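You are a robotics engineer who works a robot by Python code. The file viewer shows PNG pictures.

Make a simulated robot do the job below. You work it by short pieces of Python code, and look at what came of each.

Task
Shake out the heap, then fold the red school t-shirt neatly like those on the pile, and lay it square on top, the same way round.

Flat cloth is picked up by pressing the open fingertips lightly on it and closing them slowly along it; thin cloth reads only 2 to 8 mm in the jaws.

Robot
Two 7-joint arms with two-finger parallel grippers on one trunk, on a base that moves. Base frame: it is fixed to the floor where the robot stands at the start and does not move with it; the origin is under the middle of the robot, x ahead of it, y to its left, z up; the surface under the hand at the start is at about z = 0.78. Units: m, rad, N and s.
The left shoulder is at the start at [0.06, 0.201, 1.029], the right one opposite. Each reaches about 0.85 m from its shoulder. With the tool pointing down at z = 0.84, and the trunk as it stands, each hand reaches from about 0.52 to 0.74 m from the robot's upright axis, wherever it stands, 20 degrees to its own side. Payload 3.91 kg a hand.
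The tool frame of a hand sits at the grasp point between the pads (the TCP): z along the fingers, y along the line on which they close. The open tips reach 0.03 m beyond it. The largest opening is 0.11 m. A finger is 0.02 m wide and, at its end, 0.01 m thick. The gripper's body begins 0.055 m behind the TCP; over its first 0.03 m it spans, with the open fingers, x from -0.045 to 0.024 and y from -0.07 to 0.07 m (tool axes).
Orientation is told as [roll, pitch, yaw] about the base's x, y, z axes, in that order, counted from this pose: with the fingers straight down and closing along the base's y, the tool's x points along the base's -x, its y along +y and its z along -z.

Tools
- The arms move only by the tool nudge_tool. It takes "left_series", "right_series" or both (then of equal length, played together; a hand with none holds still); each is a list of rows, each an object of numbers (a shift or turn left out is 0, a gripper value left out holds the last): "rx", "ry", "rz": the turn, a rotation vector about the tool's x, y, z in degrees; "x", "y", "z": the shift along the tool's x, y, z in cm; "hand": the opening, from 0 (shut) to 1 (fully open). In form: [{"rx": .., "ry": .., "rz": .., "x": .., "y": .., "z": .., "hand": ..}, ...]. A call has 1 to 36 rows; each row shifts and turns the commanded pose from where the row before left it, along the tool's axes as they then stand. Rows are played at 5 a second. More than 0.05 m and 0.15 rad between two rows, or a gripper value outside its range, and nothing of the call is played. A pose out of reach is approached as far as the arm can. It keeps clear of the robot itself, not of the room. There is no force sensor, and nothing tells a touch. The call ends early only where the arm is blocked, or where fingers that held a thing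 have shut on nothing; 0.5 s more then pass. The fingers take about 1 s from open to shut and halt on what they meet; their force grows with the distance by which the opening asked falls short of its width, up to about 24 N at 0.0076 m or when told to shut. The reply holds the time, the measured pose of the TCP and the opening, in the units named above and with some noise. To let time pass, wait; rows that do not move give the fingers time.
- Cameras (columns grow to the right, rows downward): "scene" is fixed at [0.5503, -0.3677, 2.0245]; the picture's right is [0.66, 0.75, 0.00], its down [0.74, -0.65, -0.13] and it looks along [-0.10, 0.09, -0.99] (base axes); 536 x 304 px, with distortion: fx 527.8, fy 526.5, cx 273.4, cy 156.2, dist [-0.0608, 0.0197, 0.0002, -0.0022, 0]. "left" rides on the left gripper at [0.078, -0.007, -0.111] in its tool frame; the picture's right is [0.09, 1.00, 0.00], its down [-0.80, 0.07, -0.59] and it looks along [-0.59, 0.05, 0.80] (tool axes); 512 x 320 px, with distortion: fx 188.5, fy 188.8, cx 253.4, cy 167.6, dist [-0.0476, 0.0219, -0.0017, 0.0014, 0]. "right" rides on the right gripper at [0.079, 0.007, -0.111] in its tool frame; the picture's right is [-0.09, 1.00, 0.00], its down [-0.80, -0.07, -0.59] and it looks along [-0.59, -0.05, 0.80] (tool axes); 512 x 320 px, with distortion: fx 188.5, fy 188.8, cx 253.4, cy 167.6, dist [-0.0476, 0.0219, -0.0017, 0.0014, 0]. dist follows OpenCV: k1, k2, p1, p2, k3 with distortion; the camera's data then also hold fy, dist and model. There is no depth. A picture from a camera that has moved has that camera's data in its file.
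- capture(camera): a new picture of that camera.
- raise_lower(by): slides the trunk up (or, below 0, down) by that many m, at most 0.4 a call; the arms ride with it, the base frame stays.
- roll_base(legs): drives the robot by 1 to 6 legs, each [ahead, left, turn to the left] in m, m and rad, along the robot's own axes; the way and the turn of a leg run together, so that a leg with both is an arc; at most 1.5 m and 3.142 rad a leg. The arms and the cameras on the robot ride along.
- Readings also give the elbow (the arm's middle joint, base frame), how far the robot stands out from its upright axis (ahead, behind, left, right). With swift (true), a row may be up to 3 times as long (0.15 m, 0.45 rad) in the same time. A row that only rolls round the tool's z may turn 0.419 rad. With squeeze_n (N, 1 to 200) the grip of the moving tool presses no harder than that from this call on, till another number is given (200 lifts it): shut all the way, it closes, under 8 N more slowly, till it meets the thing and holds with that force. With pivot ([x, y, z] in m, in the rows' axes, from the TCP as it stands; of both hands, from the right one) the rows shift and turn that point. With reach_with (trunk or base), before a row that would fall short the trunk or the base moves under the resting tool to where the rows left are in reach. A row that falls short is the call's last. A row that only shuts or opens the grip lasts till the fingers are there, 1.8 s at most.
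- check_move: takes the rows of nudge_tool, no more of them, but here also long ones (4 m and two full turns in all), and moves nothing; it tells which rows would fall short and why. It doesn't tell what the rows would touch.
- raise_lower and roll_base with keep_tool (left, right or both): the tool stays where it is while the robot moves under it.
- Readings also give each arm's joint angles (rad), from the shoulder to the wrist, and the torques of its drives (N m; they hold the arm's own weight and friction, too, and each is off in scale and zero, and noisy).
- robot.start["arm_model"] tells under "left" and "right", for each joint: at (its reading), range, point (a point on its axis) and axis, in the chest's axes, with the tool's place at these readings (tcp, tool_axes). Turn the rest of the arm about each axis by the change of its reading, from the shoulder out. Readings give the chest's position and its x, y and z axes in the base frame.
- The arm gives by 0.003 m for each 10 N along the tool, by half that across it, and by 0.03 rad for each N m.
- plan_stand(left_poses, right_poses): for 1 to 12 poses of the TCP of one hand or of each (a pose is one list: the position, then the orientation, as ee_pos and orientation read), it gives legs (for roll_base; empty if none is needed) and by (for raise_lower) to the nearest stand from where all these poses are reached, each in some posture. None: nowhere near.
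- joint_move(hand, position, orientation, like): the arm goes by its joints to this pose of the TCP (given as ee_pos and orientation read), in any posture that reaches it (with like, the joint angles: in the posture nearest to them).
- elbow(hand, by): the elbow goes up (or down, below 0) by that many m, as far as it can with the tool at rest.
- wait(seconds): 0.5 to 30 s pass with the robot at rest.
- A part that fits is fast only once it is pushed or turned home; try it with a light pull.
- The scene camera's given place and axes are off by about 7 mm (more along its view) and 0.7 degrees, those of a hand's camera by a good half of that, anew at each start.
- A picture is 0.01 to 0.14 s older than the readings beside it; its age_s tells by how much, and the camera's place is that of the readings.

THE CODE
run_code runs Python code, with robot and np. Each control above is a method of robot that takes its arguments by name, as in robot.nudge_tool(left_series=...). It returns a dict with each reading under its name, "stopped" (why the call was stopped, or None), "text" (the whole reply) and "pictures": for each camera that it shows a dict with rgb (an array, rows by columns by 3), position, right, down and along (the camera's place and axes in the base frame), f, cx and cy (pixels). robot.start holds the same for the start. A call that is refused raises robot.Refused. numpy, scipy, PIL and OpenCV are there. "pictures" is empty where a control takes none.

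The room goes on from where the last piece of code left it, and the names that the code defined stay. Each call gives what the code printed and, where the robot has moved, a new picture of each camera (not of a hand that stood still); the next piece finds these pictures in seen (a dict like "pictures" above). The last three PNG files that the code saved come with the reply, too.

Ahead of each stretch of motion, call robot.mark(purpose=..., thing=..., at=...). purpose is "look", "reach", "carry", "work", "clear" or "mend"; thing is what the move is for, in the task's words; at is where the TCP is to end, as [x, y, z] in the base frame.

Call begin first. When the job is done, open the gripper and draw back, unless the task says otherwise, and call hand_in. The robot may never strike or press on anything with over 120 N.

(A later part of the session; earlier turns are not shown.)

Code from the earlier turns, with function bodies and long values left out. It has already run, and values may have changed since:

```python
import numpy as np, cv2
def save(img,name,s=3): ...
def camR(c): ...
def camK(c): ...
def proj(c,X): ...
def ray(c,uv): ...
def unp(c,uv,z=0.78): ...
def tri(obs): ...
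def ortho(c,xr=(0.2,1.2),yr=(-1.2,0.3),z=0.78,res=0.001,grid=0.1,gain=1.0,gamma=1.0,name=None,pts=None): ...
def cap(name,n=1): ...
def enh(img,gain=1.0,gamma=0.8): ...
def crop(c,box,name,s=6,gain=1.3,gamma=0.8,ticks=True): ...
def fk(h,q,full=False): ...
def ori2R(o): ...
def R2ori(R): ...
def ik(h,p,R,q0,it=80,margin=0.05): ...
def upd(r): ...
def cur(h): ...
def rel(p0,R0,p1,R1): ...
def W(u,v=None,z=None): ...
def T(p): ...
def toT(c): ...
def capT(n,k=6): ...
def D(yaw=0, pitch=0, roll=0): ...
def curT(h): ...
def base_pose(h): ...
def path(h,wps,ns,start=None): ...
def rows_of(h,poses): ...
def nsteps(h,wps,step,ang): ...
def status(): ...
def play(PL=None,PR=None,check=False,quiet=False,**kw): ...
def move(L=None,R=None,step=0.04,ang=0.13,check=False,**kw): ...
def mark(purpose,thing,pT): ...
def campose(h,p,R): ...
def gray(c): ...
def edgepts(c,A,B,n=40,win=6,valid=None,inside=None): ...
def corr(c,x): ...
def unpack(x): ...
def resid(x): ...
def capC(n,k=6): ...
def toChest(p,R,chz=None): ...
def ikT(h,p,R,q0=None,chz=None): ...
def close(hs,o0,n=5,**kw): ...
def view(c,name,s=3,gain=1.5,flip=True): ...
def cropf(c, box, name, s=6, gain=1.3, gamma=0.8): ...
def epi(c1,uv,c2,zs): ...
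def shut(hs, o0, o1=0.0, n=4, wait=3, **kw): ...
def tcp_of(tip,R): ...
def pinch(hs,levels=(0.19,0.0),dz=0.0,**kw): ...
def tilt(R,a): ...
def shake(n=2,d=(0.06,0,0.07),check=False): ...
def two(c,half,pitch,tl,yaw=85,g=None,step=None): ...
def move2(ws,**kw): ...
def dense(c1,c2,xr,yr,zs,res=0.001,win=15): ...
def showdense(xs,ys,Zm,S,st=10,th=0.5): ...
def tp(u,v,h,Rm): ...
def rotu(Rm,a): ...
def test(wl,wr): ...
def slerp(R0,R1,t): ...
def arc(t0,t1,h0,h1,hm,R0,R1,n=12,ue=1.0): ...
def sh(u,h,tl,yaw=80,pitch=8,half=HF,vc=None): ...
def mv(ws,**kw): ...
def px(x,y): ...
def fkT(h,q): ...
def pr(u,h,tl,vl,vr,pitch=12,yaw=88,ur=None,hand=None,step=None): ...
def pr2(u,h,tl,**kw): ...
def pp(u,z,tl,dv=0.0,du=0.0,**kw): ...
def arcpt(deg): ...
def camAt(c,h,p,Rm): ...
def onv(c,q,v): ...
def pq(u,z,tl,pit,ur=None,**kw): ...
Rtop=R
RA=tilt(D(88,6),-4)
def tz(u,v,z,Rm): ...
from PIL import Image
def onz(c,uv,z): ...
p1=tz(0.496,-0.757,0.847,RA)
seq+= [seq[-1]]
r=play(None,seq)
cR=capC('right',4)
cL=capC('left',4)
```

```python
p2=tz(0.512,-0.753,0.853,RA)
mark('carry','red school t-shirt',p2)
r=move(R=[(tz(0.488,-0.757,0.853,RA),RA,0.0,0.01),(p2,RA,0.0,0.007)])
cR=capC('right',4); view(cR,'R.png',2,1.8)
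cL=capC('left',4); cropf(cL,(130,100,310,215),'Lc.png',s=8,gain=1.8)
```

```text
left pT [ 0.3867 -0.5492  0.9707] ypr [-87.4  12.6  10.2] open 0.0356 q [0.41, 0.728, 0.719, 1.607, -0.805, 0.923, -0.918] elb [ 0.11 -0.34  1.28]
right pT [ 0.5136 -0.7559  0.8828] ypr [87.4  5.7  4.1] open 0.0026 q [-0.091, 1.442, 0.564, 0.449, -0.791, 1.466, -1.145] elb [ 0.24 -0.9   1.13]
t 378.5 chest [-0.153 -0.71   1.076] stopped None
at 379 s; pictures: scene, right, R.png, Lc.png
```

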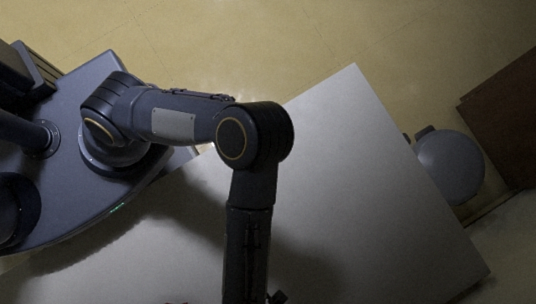

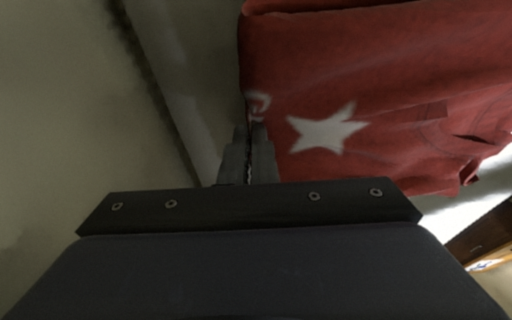

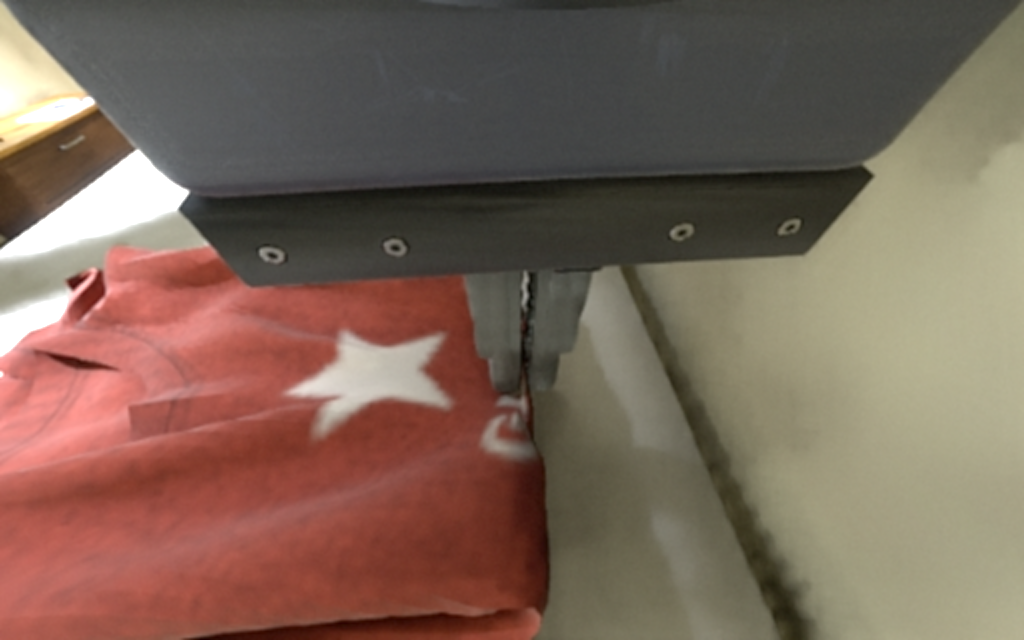

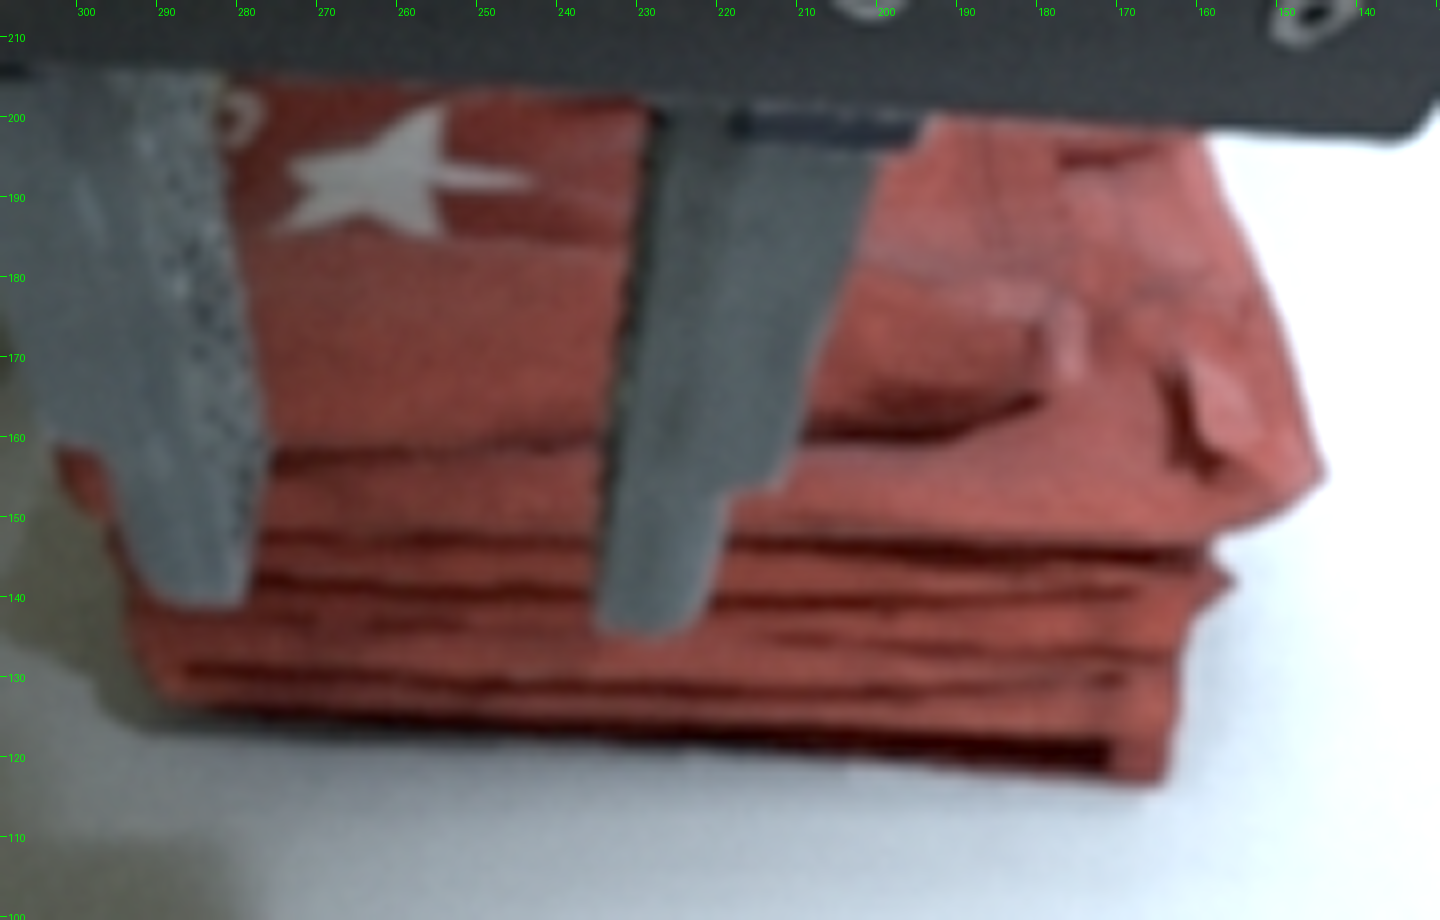

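```python
RB=tilt(D(88,6),8)
p3=tz(0.528,-0.752,0.853,RB)
c=move(R=[(p3,RB,0.0,0.006)],check=True)
if 'every row' in c['text']:
    mark('carry','red school t-shirt',p3)
    r=move(R=[(p3,RB,0.0,0.006)])
    cR=capC('right',4); view(cR,'R.png',2,1.8)
    cL=capC('left',4); cropf(cL,(130,100,310,215),'Lc.png',s=8,gain=1.8)
```

```text
2 rows: every row is in reach
left pT [ 0.3867 -0.5493  0.9707] ypr [-87.4  12.6  10.2] open 0.0356 q [0.41, 0.728, 0.719, 1.607, -0.805, 0.923, -0.92] elb [ 0.11 -0.34  1.28]
right pT [ 0.5232 -0.7552  0.8822] ypr [88.7  6.3 -7.9] open 0.0026 q [-0.031, 1.307, 0.524, 0.775, -0.862, 1.145, -1.012] elb [ 0.23 -0.93  1.16]
t 379.5 chest [-0.153 -0.711  1.076] stopped None
at 380 s; pictures: scene, right, R.png, Lc.png
```

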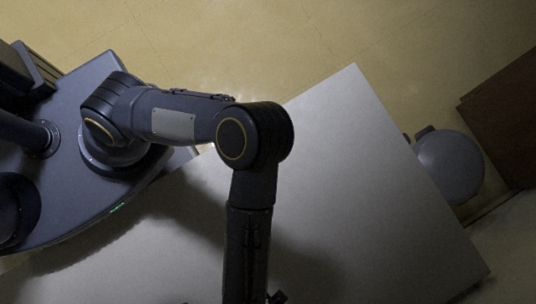

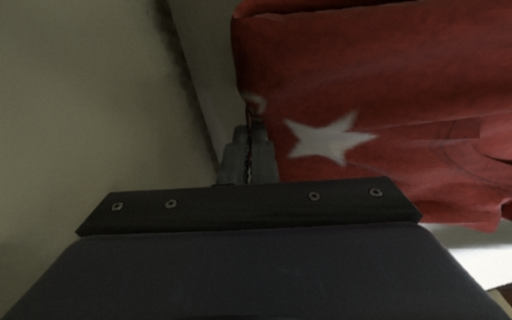

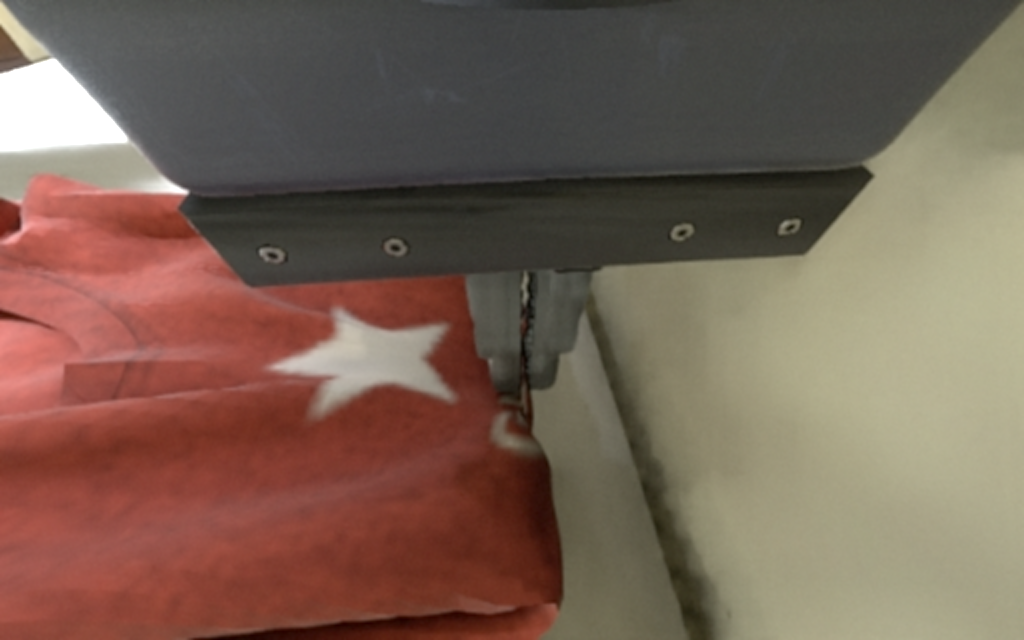

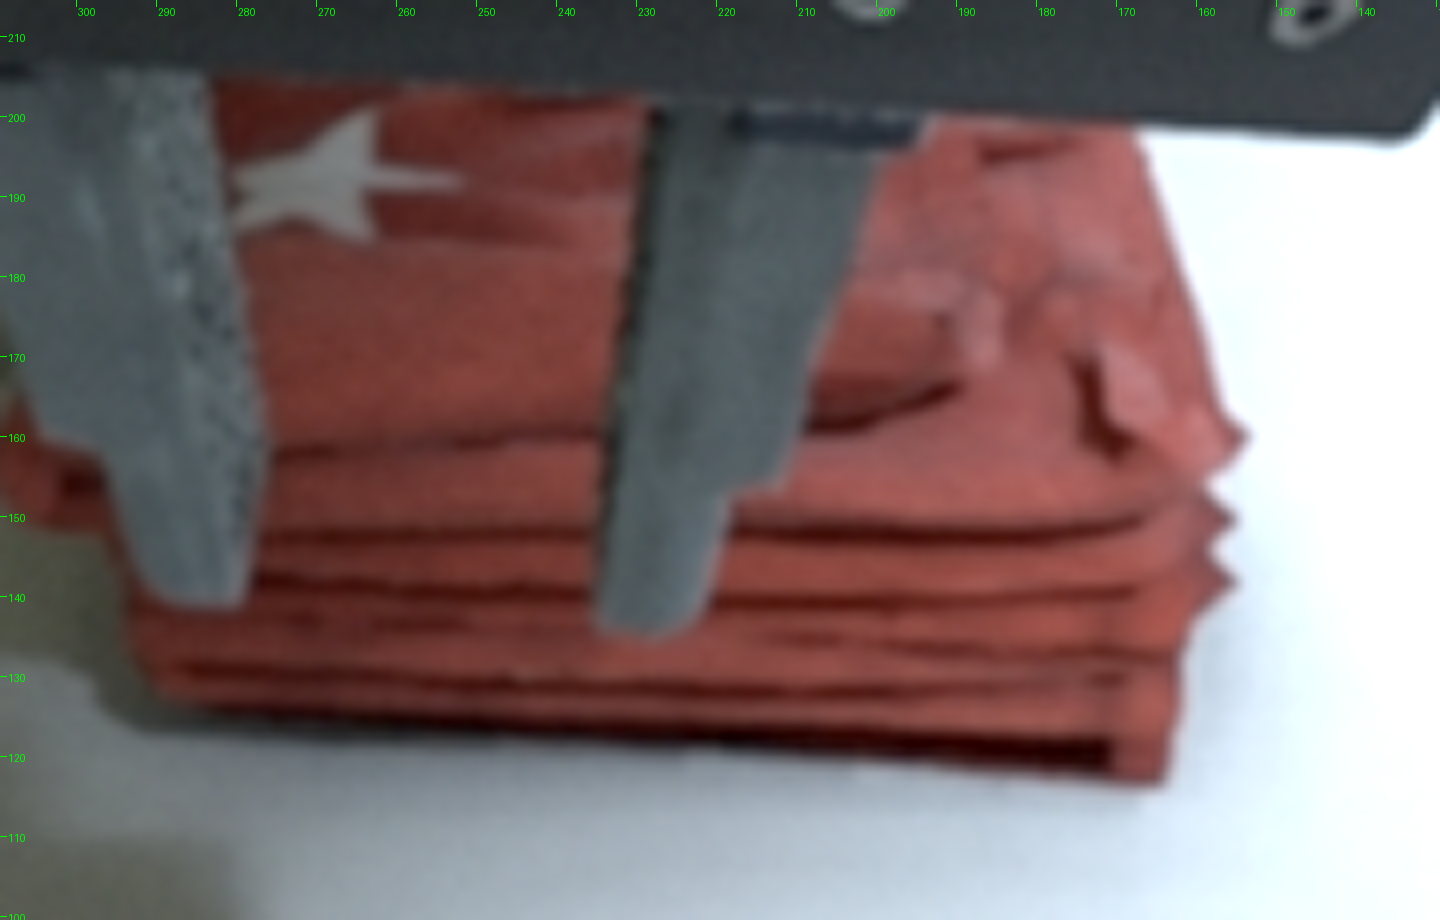

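```python
mark('clear','red school t-shirt',tz(0.52,-0.752,0.90,RB))
seq=[(p3,RB,0.12),(p3,RB,0.2),(p3+[0,0,0.002],RB,0.24),(p3+[-0.001,0,0.012],RB,0.24),(p3+[-0.004,0,0.03],RB,0.24),(p3+[-0.012,0,0.055],RB,0.26)]
Rl=tilt(D(-88,14),0); Rr=tilt(D(88,14),0)
pl=tz(0.335,-0.665,0.91,Rl); prr=tz(0.335,-0.815,0.91,Rr)
r=play(None,seq,quiet=True)
cR=capC('right',2); view(cR,'R0.png',2,1.8)
c=move(L=[(pl,Rl,0.32)],R=[(prr,Rr,0.32)],check=True)
cL=capC('left',4); cropf(cL,(130,100,330,215),'Lc.png',s=7,gain=1.8)
```

```text
5 rows: every row is in reach
at 382 s; pictures: scene, right, R0.png, Lc.png
```

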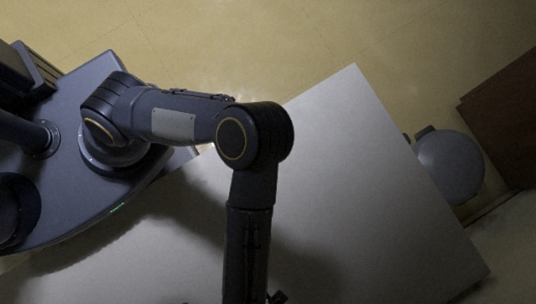

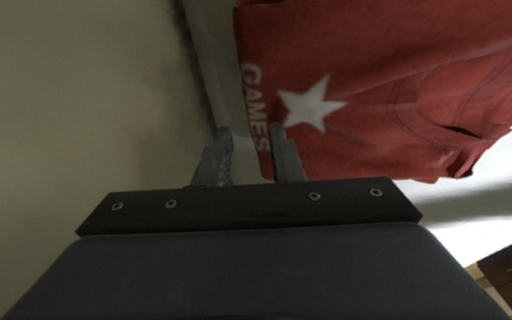

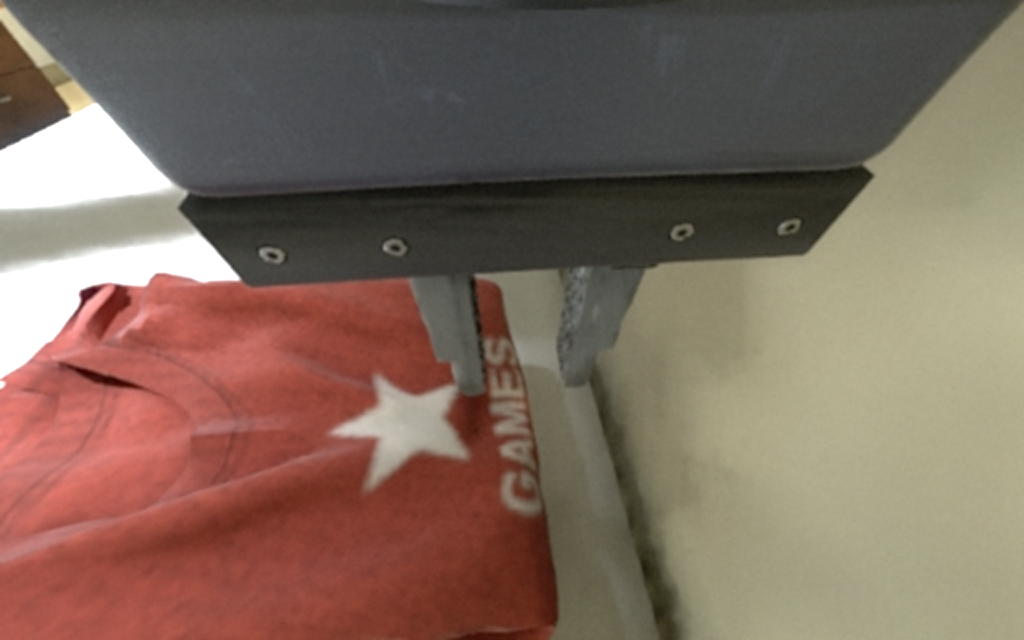

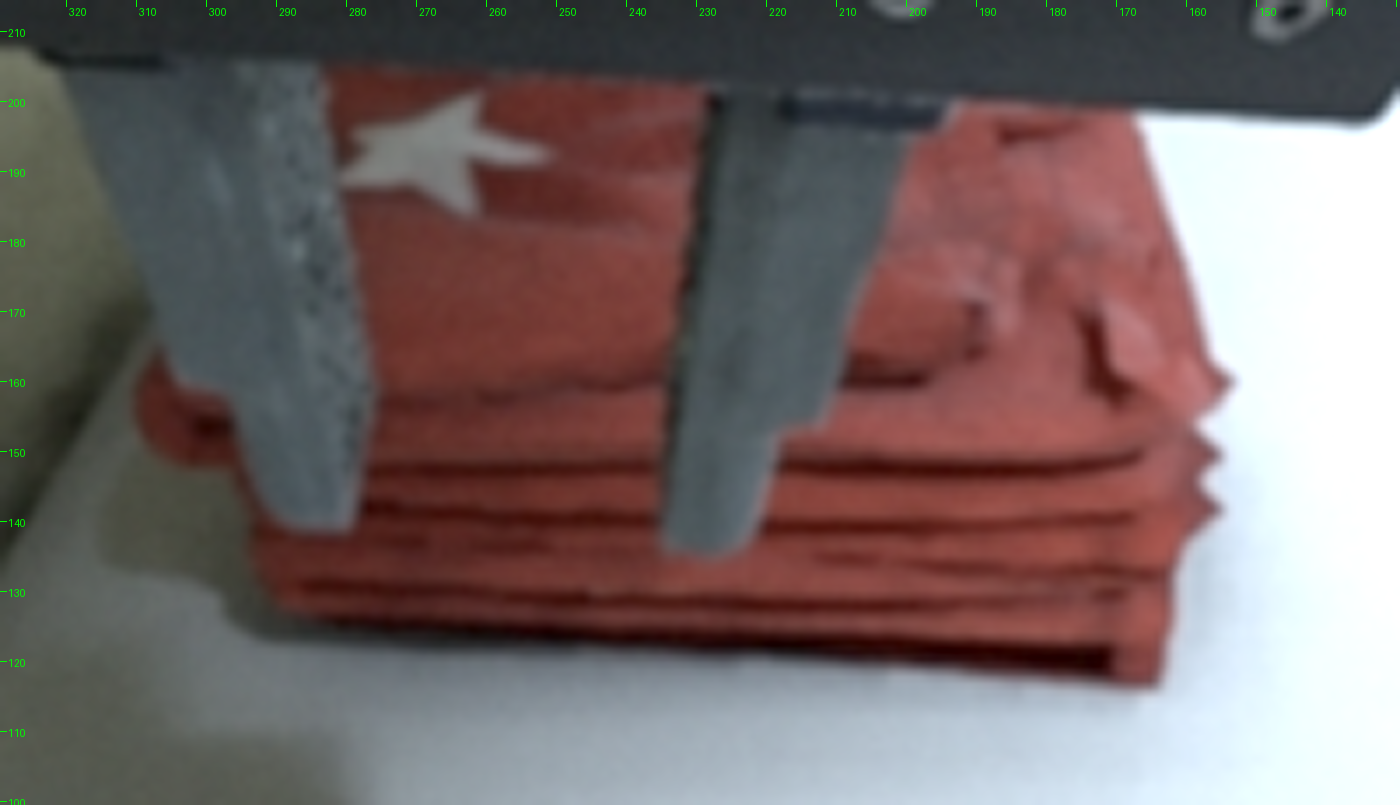

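```python
cL0=cL; cR0=capC('right',6)
pl=tz(0.335,-0.660,0.915,Rl); prr=tz(0.335,-0.820,0.915,Rr)
mark('reach','red school t-shirt (shoulder corners)',prr)
r=move(L=[(pl,Rl,0.32)],R=[(prr,Rr,0.32)])
cL1=capC('left',8); cR1=capC('right',8)
view(cL1,'L.png',2,1.6); view(cR1,'R.png',2,1.6)
a=ortho(cL1,xr=(0.24,0.46),yr=(-0.86,-0.62),z=0.858,res=0.0003,grid=0.02,gain=1.6)
b=ortho(cR1,xr=(0.24,0.46),yr=(-0.86,-0.62),z=0.858,res=0.0003,grid=0.02,gain=1.6)
Image.fromarray(np.hstack([a,b])).save('o.png')
```

```text
left pT [ 0.3339 -0.6523  0.9443] ypr [-88.2  14.    0.1] open 0.0356 q [0.209, 0.84, 0.695, 1.649, -0.757, 0.965, -0.74] elb [ 0.15 -0.38  1.27]
right pT [ 0.3338 -0.8277  0.9443] ypr [88.  13.9 -0.4] open 0.0353 q [0.337, 0.749, 0.667, 1.698, -0.693, 0.942, -0.894] elb [ 0.12 -1.07  1.28]
t 383.6 chest [-0.153 -0.711  1.076] stopped None
at 384 s; pictures: scene, right, left, L.png, R.png, o.png
```

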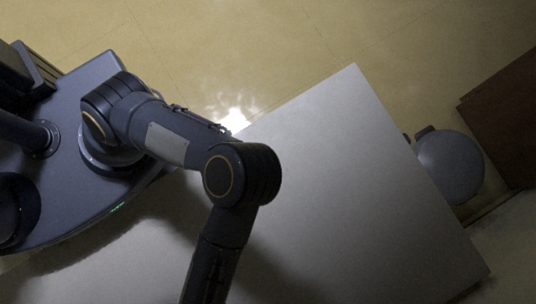

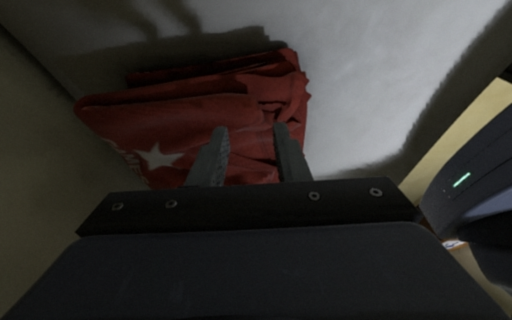

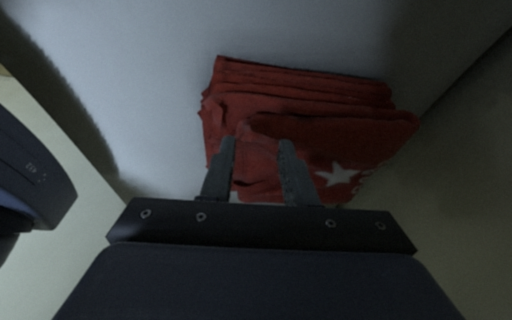

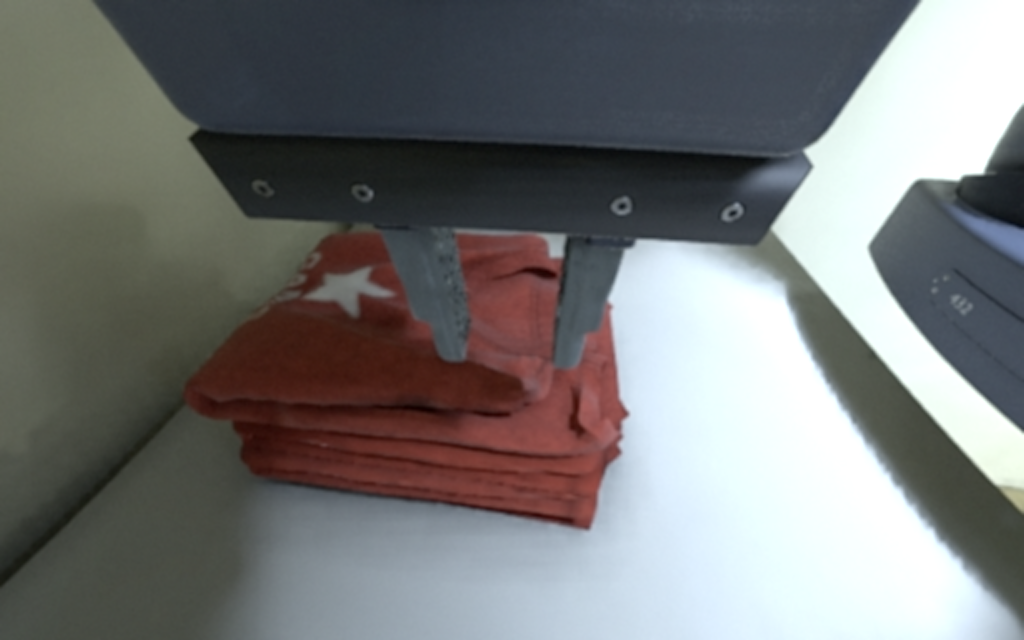

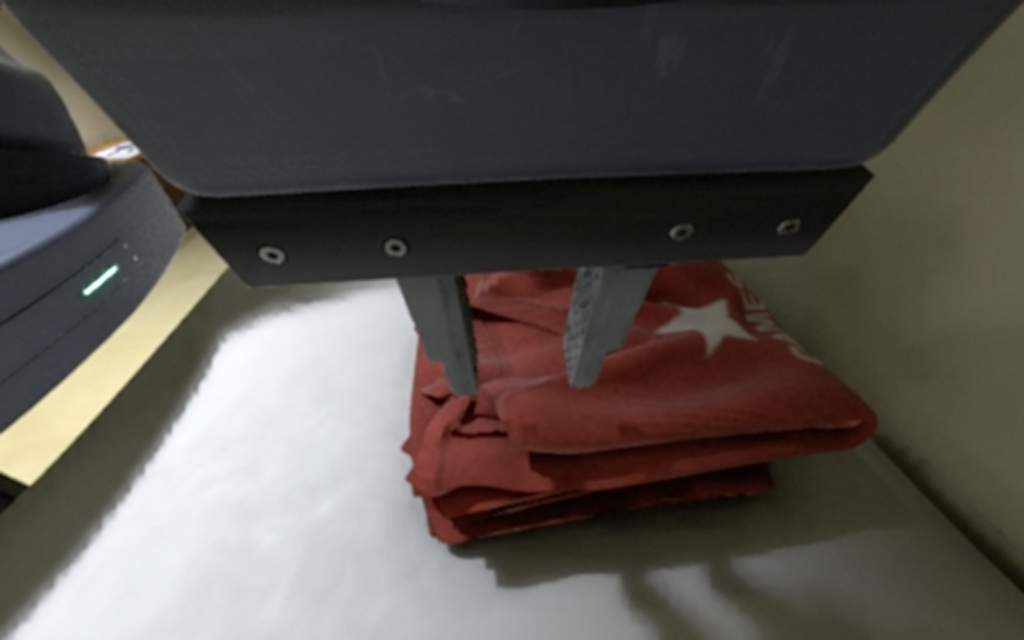

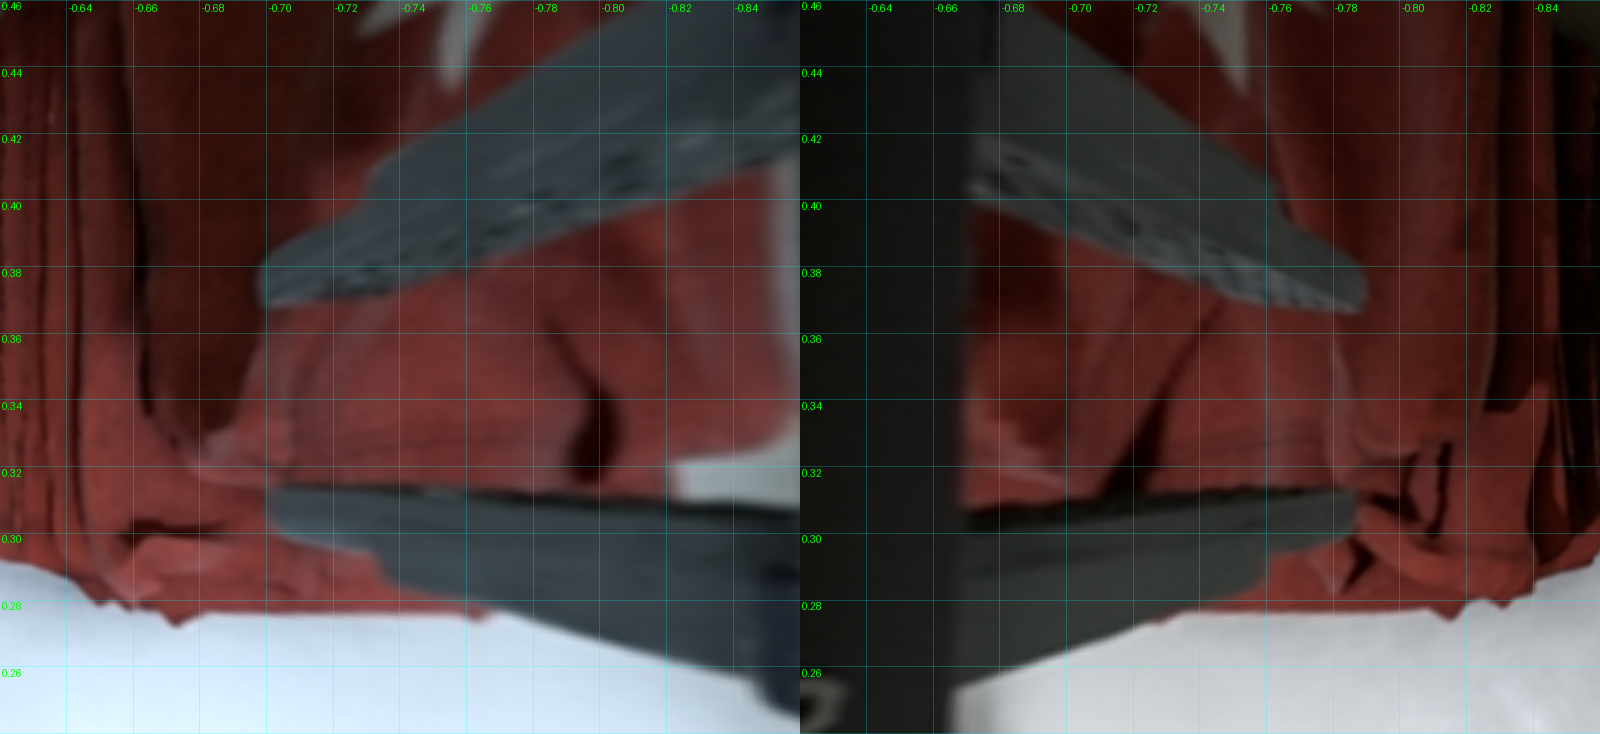

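```python
cropf(cL1,(190,85,320,190),'a.png',s=10,gain=1.6)
cropf(cR1,(200,45,320,175),'b.png',s=9,gain=1.6)
xs,ys,Zm,S=dense(cL0,cL1,(0.26,0.40),(-0.74,-0.63),np.arange(0.83,0.89,0.001),res=0.0005,win=21)
showdense(xs,ys,Zm,S,st=12,th=0.5)
print(cL0['position'],cL1['position'],cR0['position'],cR1['position'])
```

```text
630  636  642  648  654  660  666  672  678  684  690  696  702  708  714  720  726  732  738
0.400   85    .    .   50   62   82   82    .    .  107  105  102   98   97    .    .    .    .  107
0.394   85    .    .    .    .    .    .    .    .    .    .    .    .    .    .    .    .   92    .
0.388    .    .    .    .    .    .    .    .    .    .    .    .    .    .    .    .    .    .    .
0.382    .    .    .    .    .  109    .    .    .    .    .    .    .    .    .    .    .    .    .
0.376    .    .    .    .    .    .    .    .    .    .    .    .    .    .    .    .    .    .    .
0.370    .    .    .    .    .    .    .    .    .   74    .    .    .   73    .    .    .    .    .
0.364    .    .   50   50   62    .    .    .    .    .    .    .    .    .    .    .   87    .    .
0.358    .    .   50   50   62   62    .    .    .    .    .    .    .    .    .    .    .    .    .
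0.352   62    .    .   61   62   63   73    .    .    .    .    .    .    .    .    .    .    .    .
0.346   62    .    .   62   63   73   73   73    .    .    .    .    .    .    .    .    .    .   90
0.340   63    .    .   62   64   72   73   73    .    .    .    .    .    .    .  100   97    .   90
0.334   56    .    .   62   63   71   72   72    .    .    .   87   85    .    .    .    .    .   70
0.328   69    .    .   62   63   71   71    .   93   90   87   85   85    .    .    .    .   50   73
0.322   70    .    .   62   63   64   72  108  103   88   85   82   80    .    .    .    .    .   70
0.316   87    .    .   62   63   63   71   88   82   82   81   79   76   70   85   82   78   76   73
0.310   87    .    .   63   62   77   77   75   73   72   74   76   73   69   84   81   79   77   75
0.304   88    .    .   50   62   78   79   77   75   73   72   71   73   71   68   63   58   51   50
0.298    .    .   51   50   78   79   80   78   76   75   74   72   74   70   66   62   57   53   85
0.292  101  100    .   51   80   80   80   79   77   76   75   73   73   74   72   62   58   53   50
0.286  102  101   50   66   62   58   76   74   74   73   70   71   71   73   71   68   71   69   64
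0.280  102   50    .   64   60   56   75   70    .    .   69   65   63   62   67   65   65   64   62
0.274  102  101   93   87   59   56   74    .    .   52   50   65   60   60   60   63   63   62   61
0.268    .    .    .   86   83   55   52    .   55   51   50   66   62   62   62   64   63   63   62
0.262   60   58   71   68   56   54   52   59   54   50   50   66   64   64   64   65   64   64   63
[ 0.3547 -0.4496  1.0565] [ 0.3221 -0.5486  1.031 ] [ 0.4857 -0.8338  1.0345] [ 0.321  -0.9197  1.0317]
at 384 s; pictures: a.png, b.png
```

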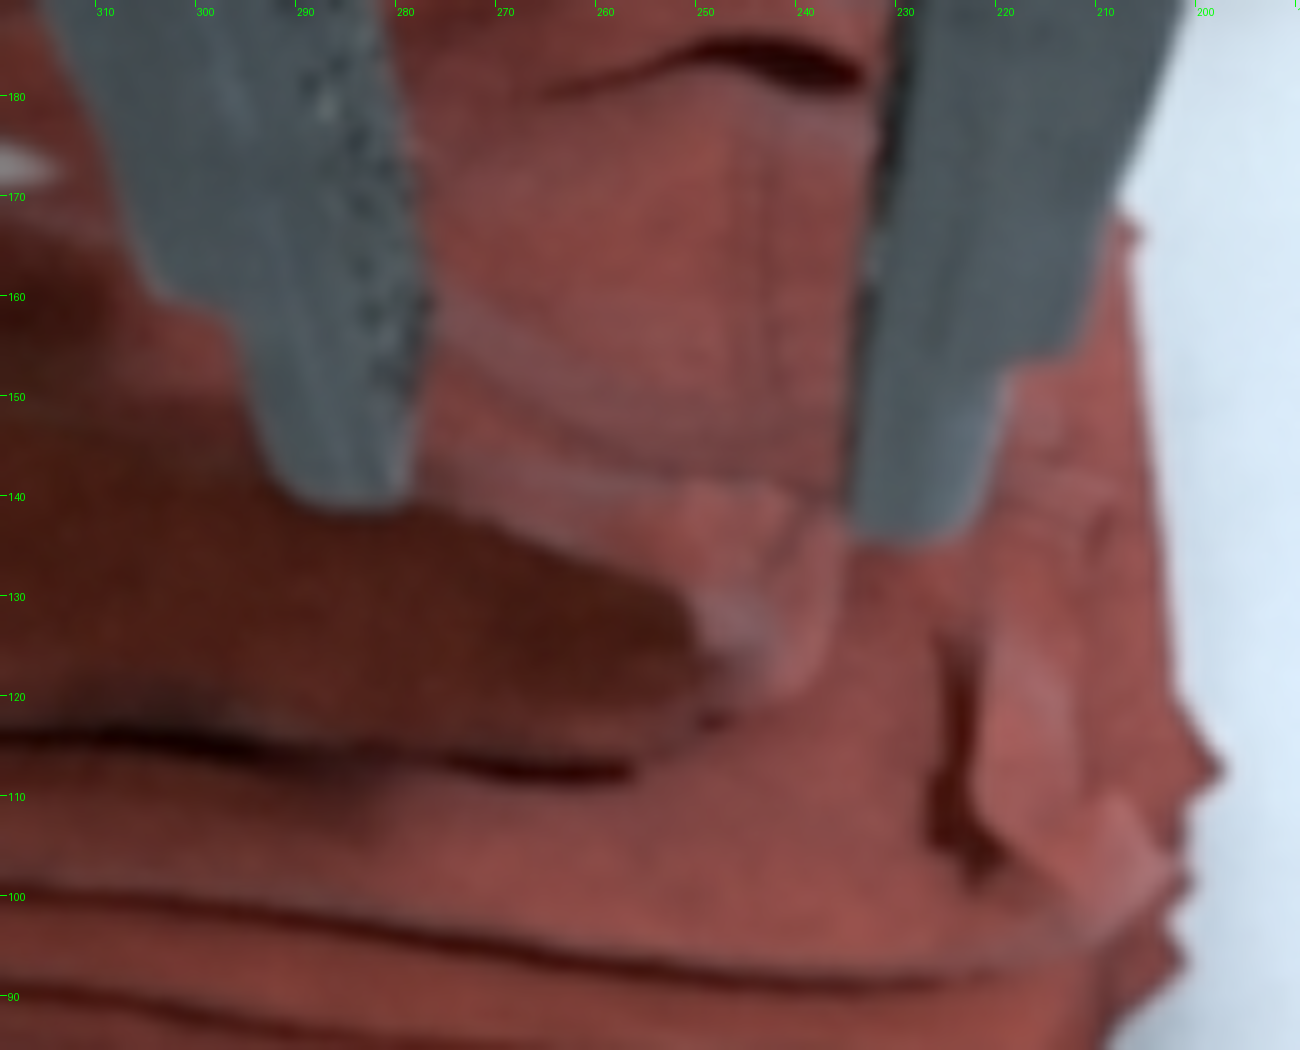

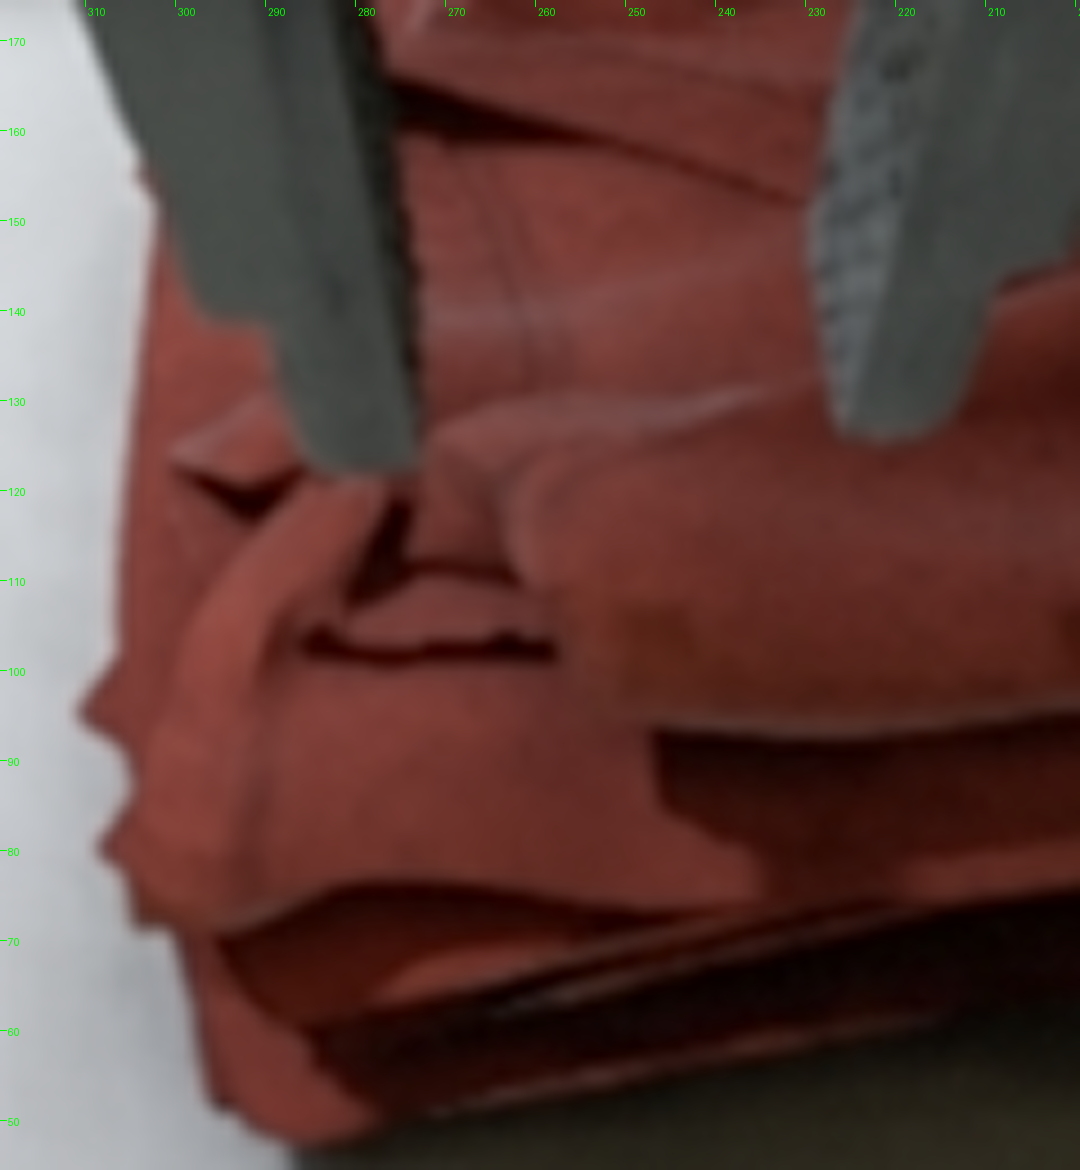

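```python
Rl=tilt(D(-88,10),0); Rr=tilt(D(88,10),0)
ul,vl_,ur_,vr_=0.3265,-0.678,0.3305,-0.814
zl,zr=0.855,0.856
mark('reach','red school t-shirt (shoulder corners)',tz(ur_,vr_,zr,Rr))
r=move(L=[(tz(ul,vl_,0.878,Rl),Rl,0.32,0.02),(tz(ul,vl_,zl,Rl),Rl,0.32,0.01)],R=[(tz(ur_,vr_,0.878,Rr),Rr,0.32,0.02),(tz(ur_,vr_,zr,Rr),Rr,0.32,0.01)])
cL2=capC('left',6); cR2=capC('right',6)
cropf(cL2,(170,60,340,190),'a.png',s=7,gain=1.6)
cropf(cR2,(170,45,340,175),'b.png',s=7,gain=1.6)
```

```text
left pT [ 0.3259 -0.6733  0.8849] ypr [-88.3  10.    0.3] open 0.0356 q [0.101, 0.949, 0.571, 1.669, -0.878, 0.867, -0.609] elb [ 0.18 -0.41  1.25]
right pT [ 0.3294 -0.8194  0.8853] ypr [87.8 10.2 -0.1] open 0.0353 q [0.271, 0.86, 0.569, 1.723, -0.836, 0.853, -0.771] elb [ 0.15 -1.05  1.26]
t 385.8 chest [-0.153 -0.711  1.076] stopped None
at 386 s; pictures: scene, right, left, a.png, b.png
```

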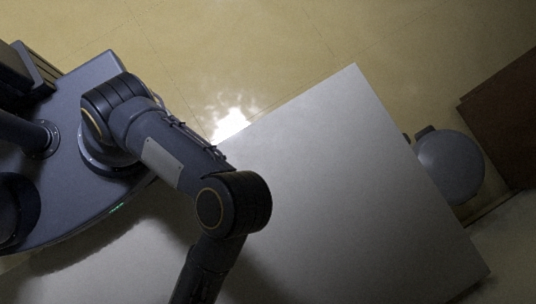

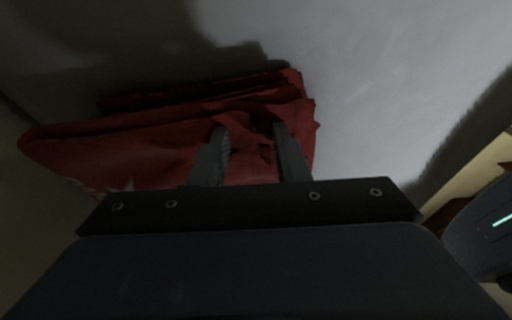

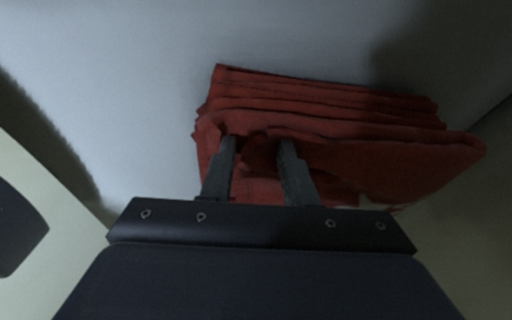

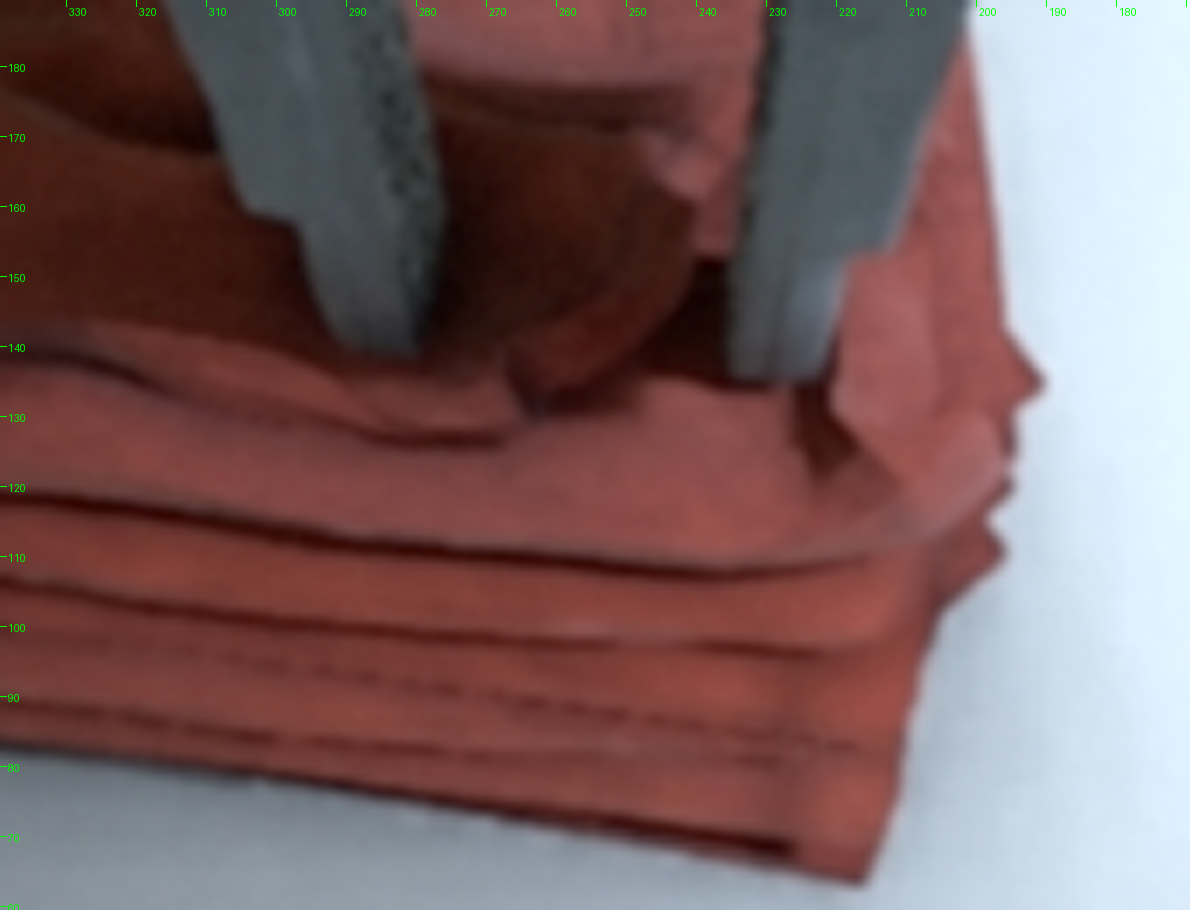

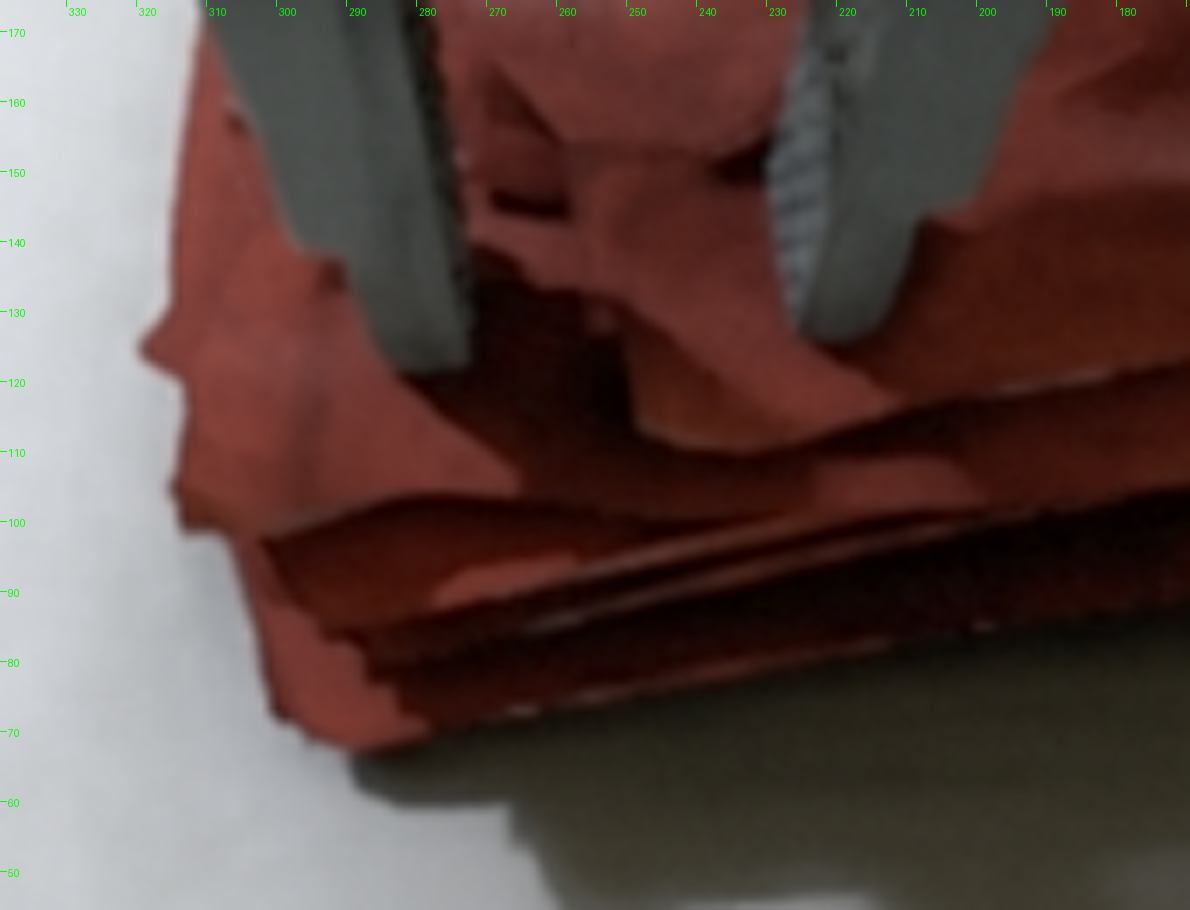

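```python
S_=(0.2,0.4,0.6,0.8,1.0,1.0)
PL=[(tz(ul-0.006*s,vl_,zl,Rl),Rl,max(0,0.32*(1-s))) for s in S_]
PR=[(tz(ur_-0.006*s,vr_,zr,Rr),Rr,max(0,0.32*(1-s))) for s in S_]
r=play(PL,PR)
cL2=capC('left',6); cR2=capC('right',6)
cropf(cL2,(170,60,340,190),'a.png',s=7,gain=1.6)
cropf(cR2,(170,45,340,175),'b.png',s=7,gain=1.6)
```

```text
left pT [ 0.3206 -0.6736  0.8846] ypr [-88.2   9.8  -0. ] open 0.002 q [0.099, 0.944, 0.569, 1.684, -0.876, 0.866, -0.6] elb [ 0.18 -0.41  1.25]
right pT [ 0.3236 -0.8195  0.8853] ypr [87.8 10.3  0. ] open 0.002 q [0.272, 0.85, 0.569, 1.745, -0.838, 0.843, -0.763] elb [ 0.15 -1.05  1.26]
t 387.3 chest [-0.153 -0.711  1.076] stopped None
at 387 s; pictures: scene, right, left, a.png, b.png
```

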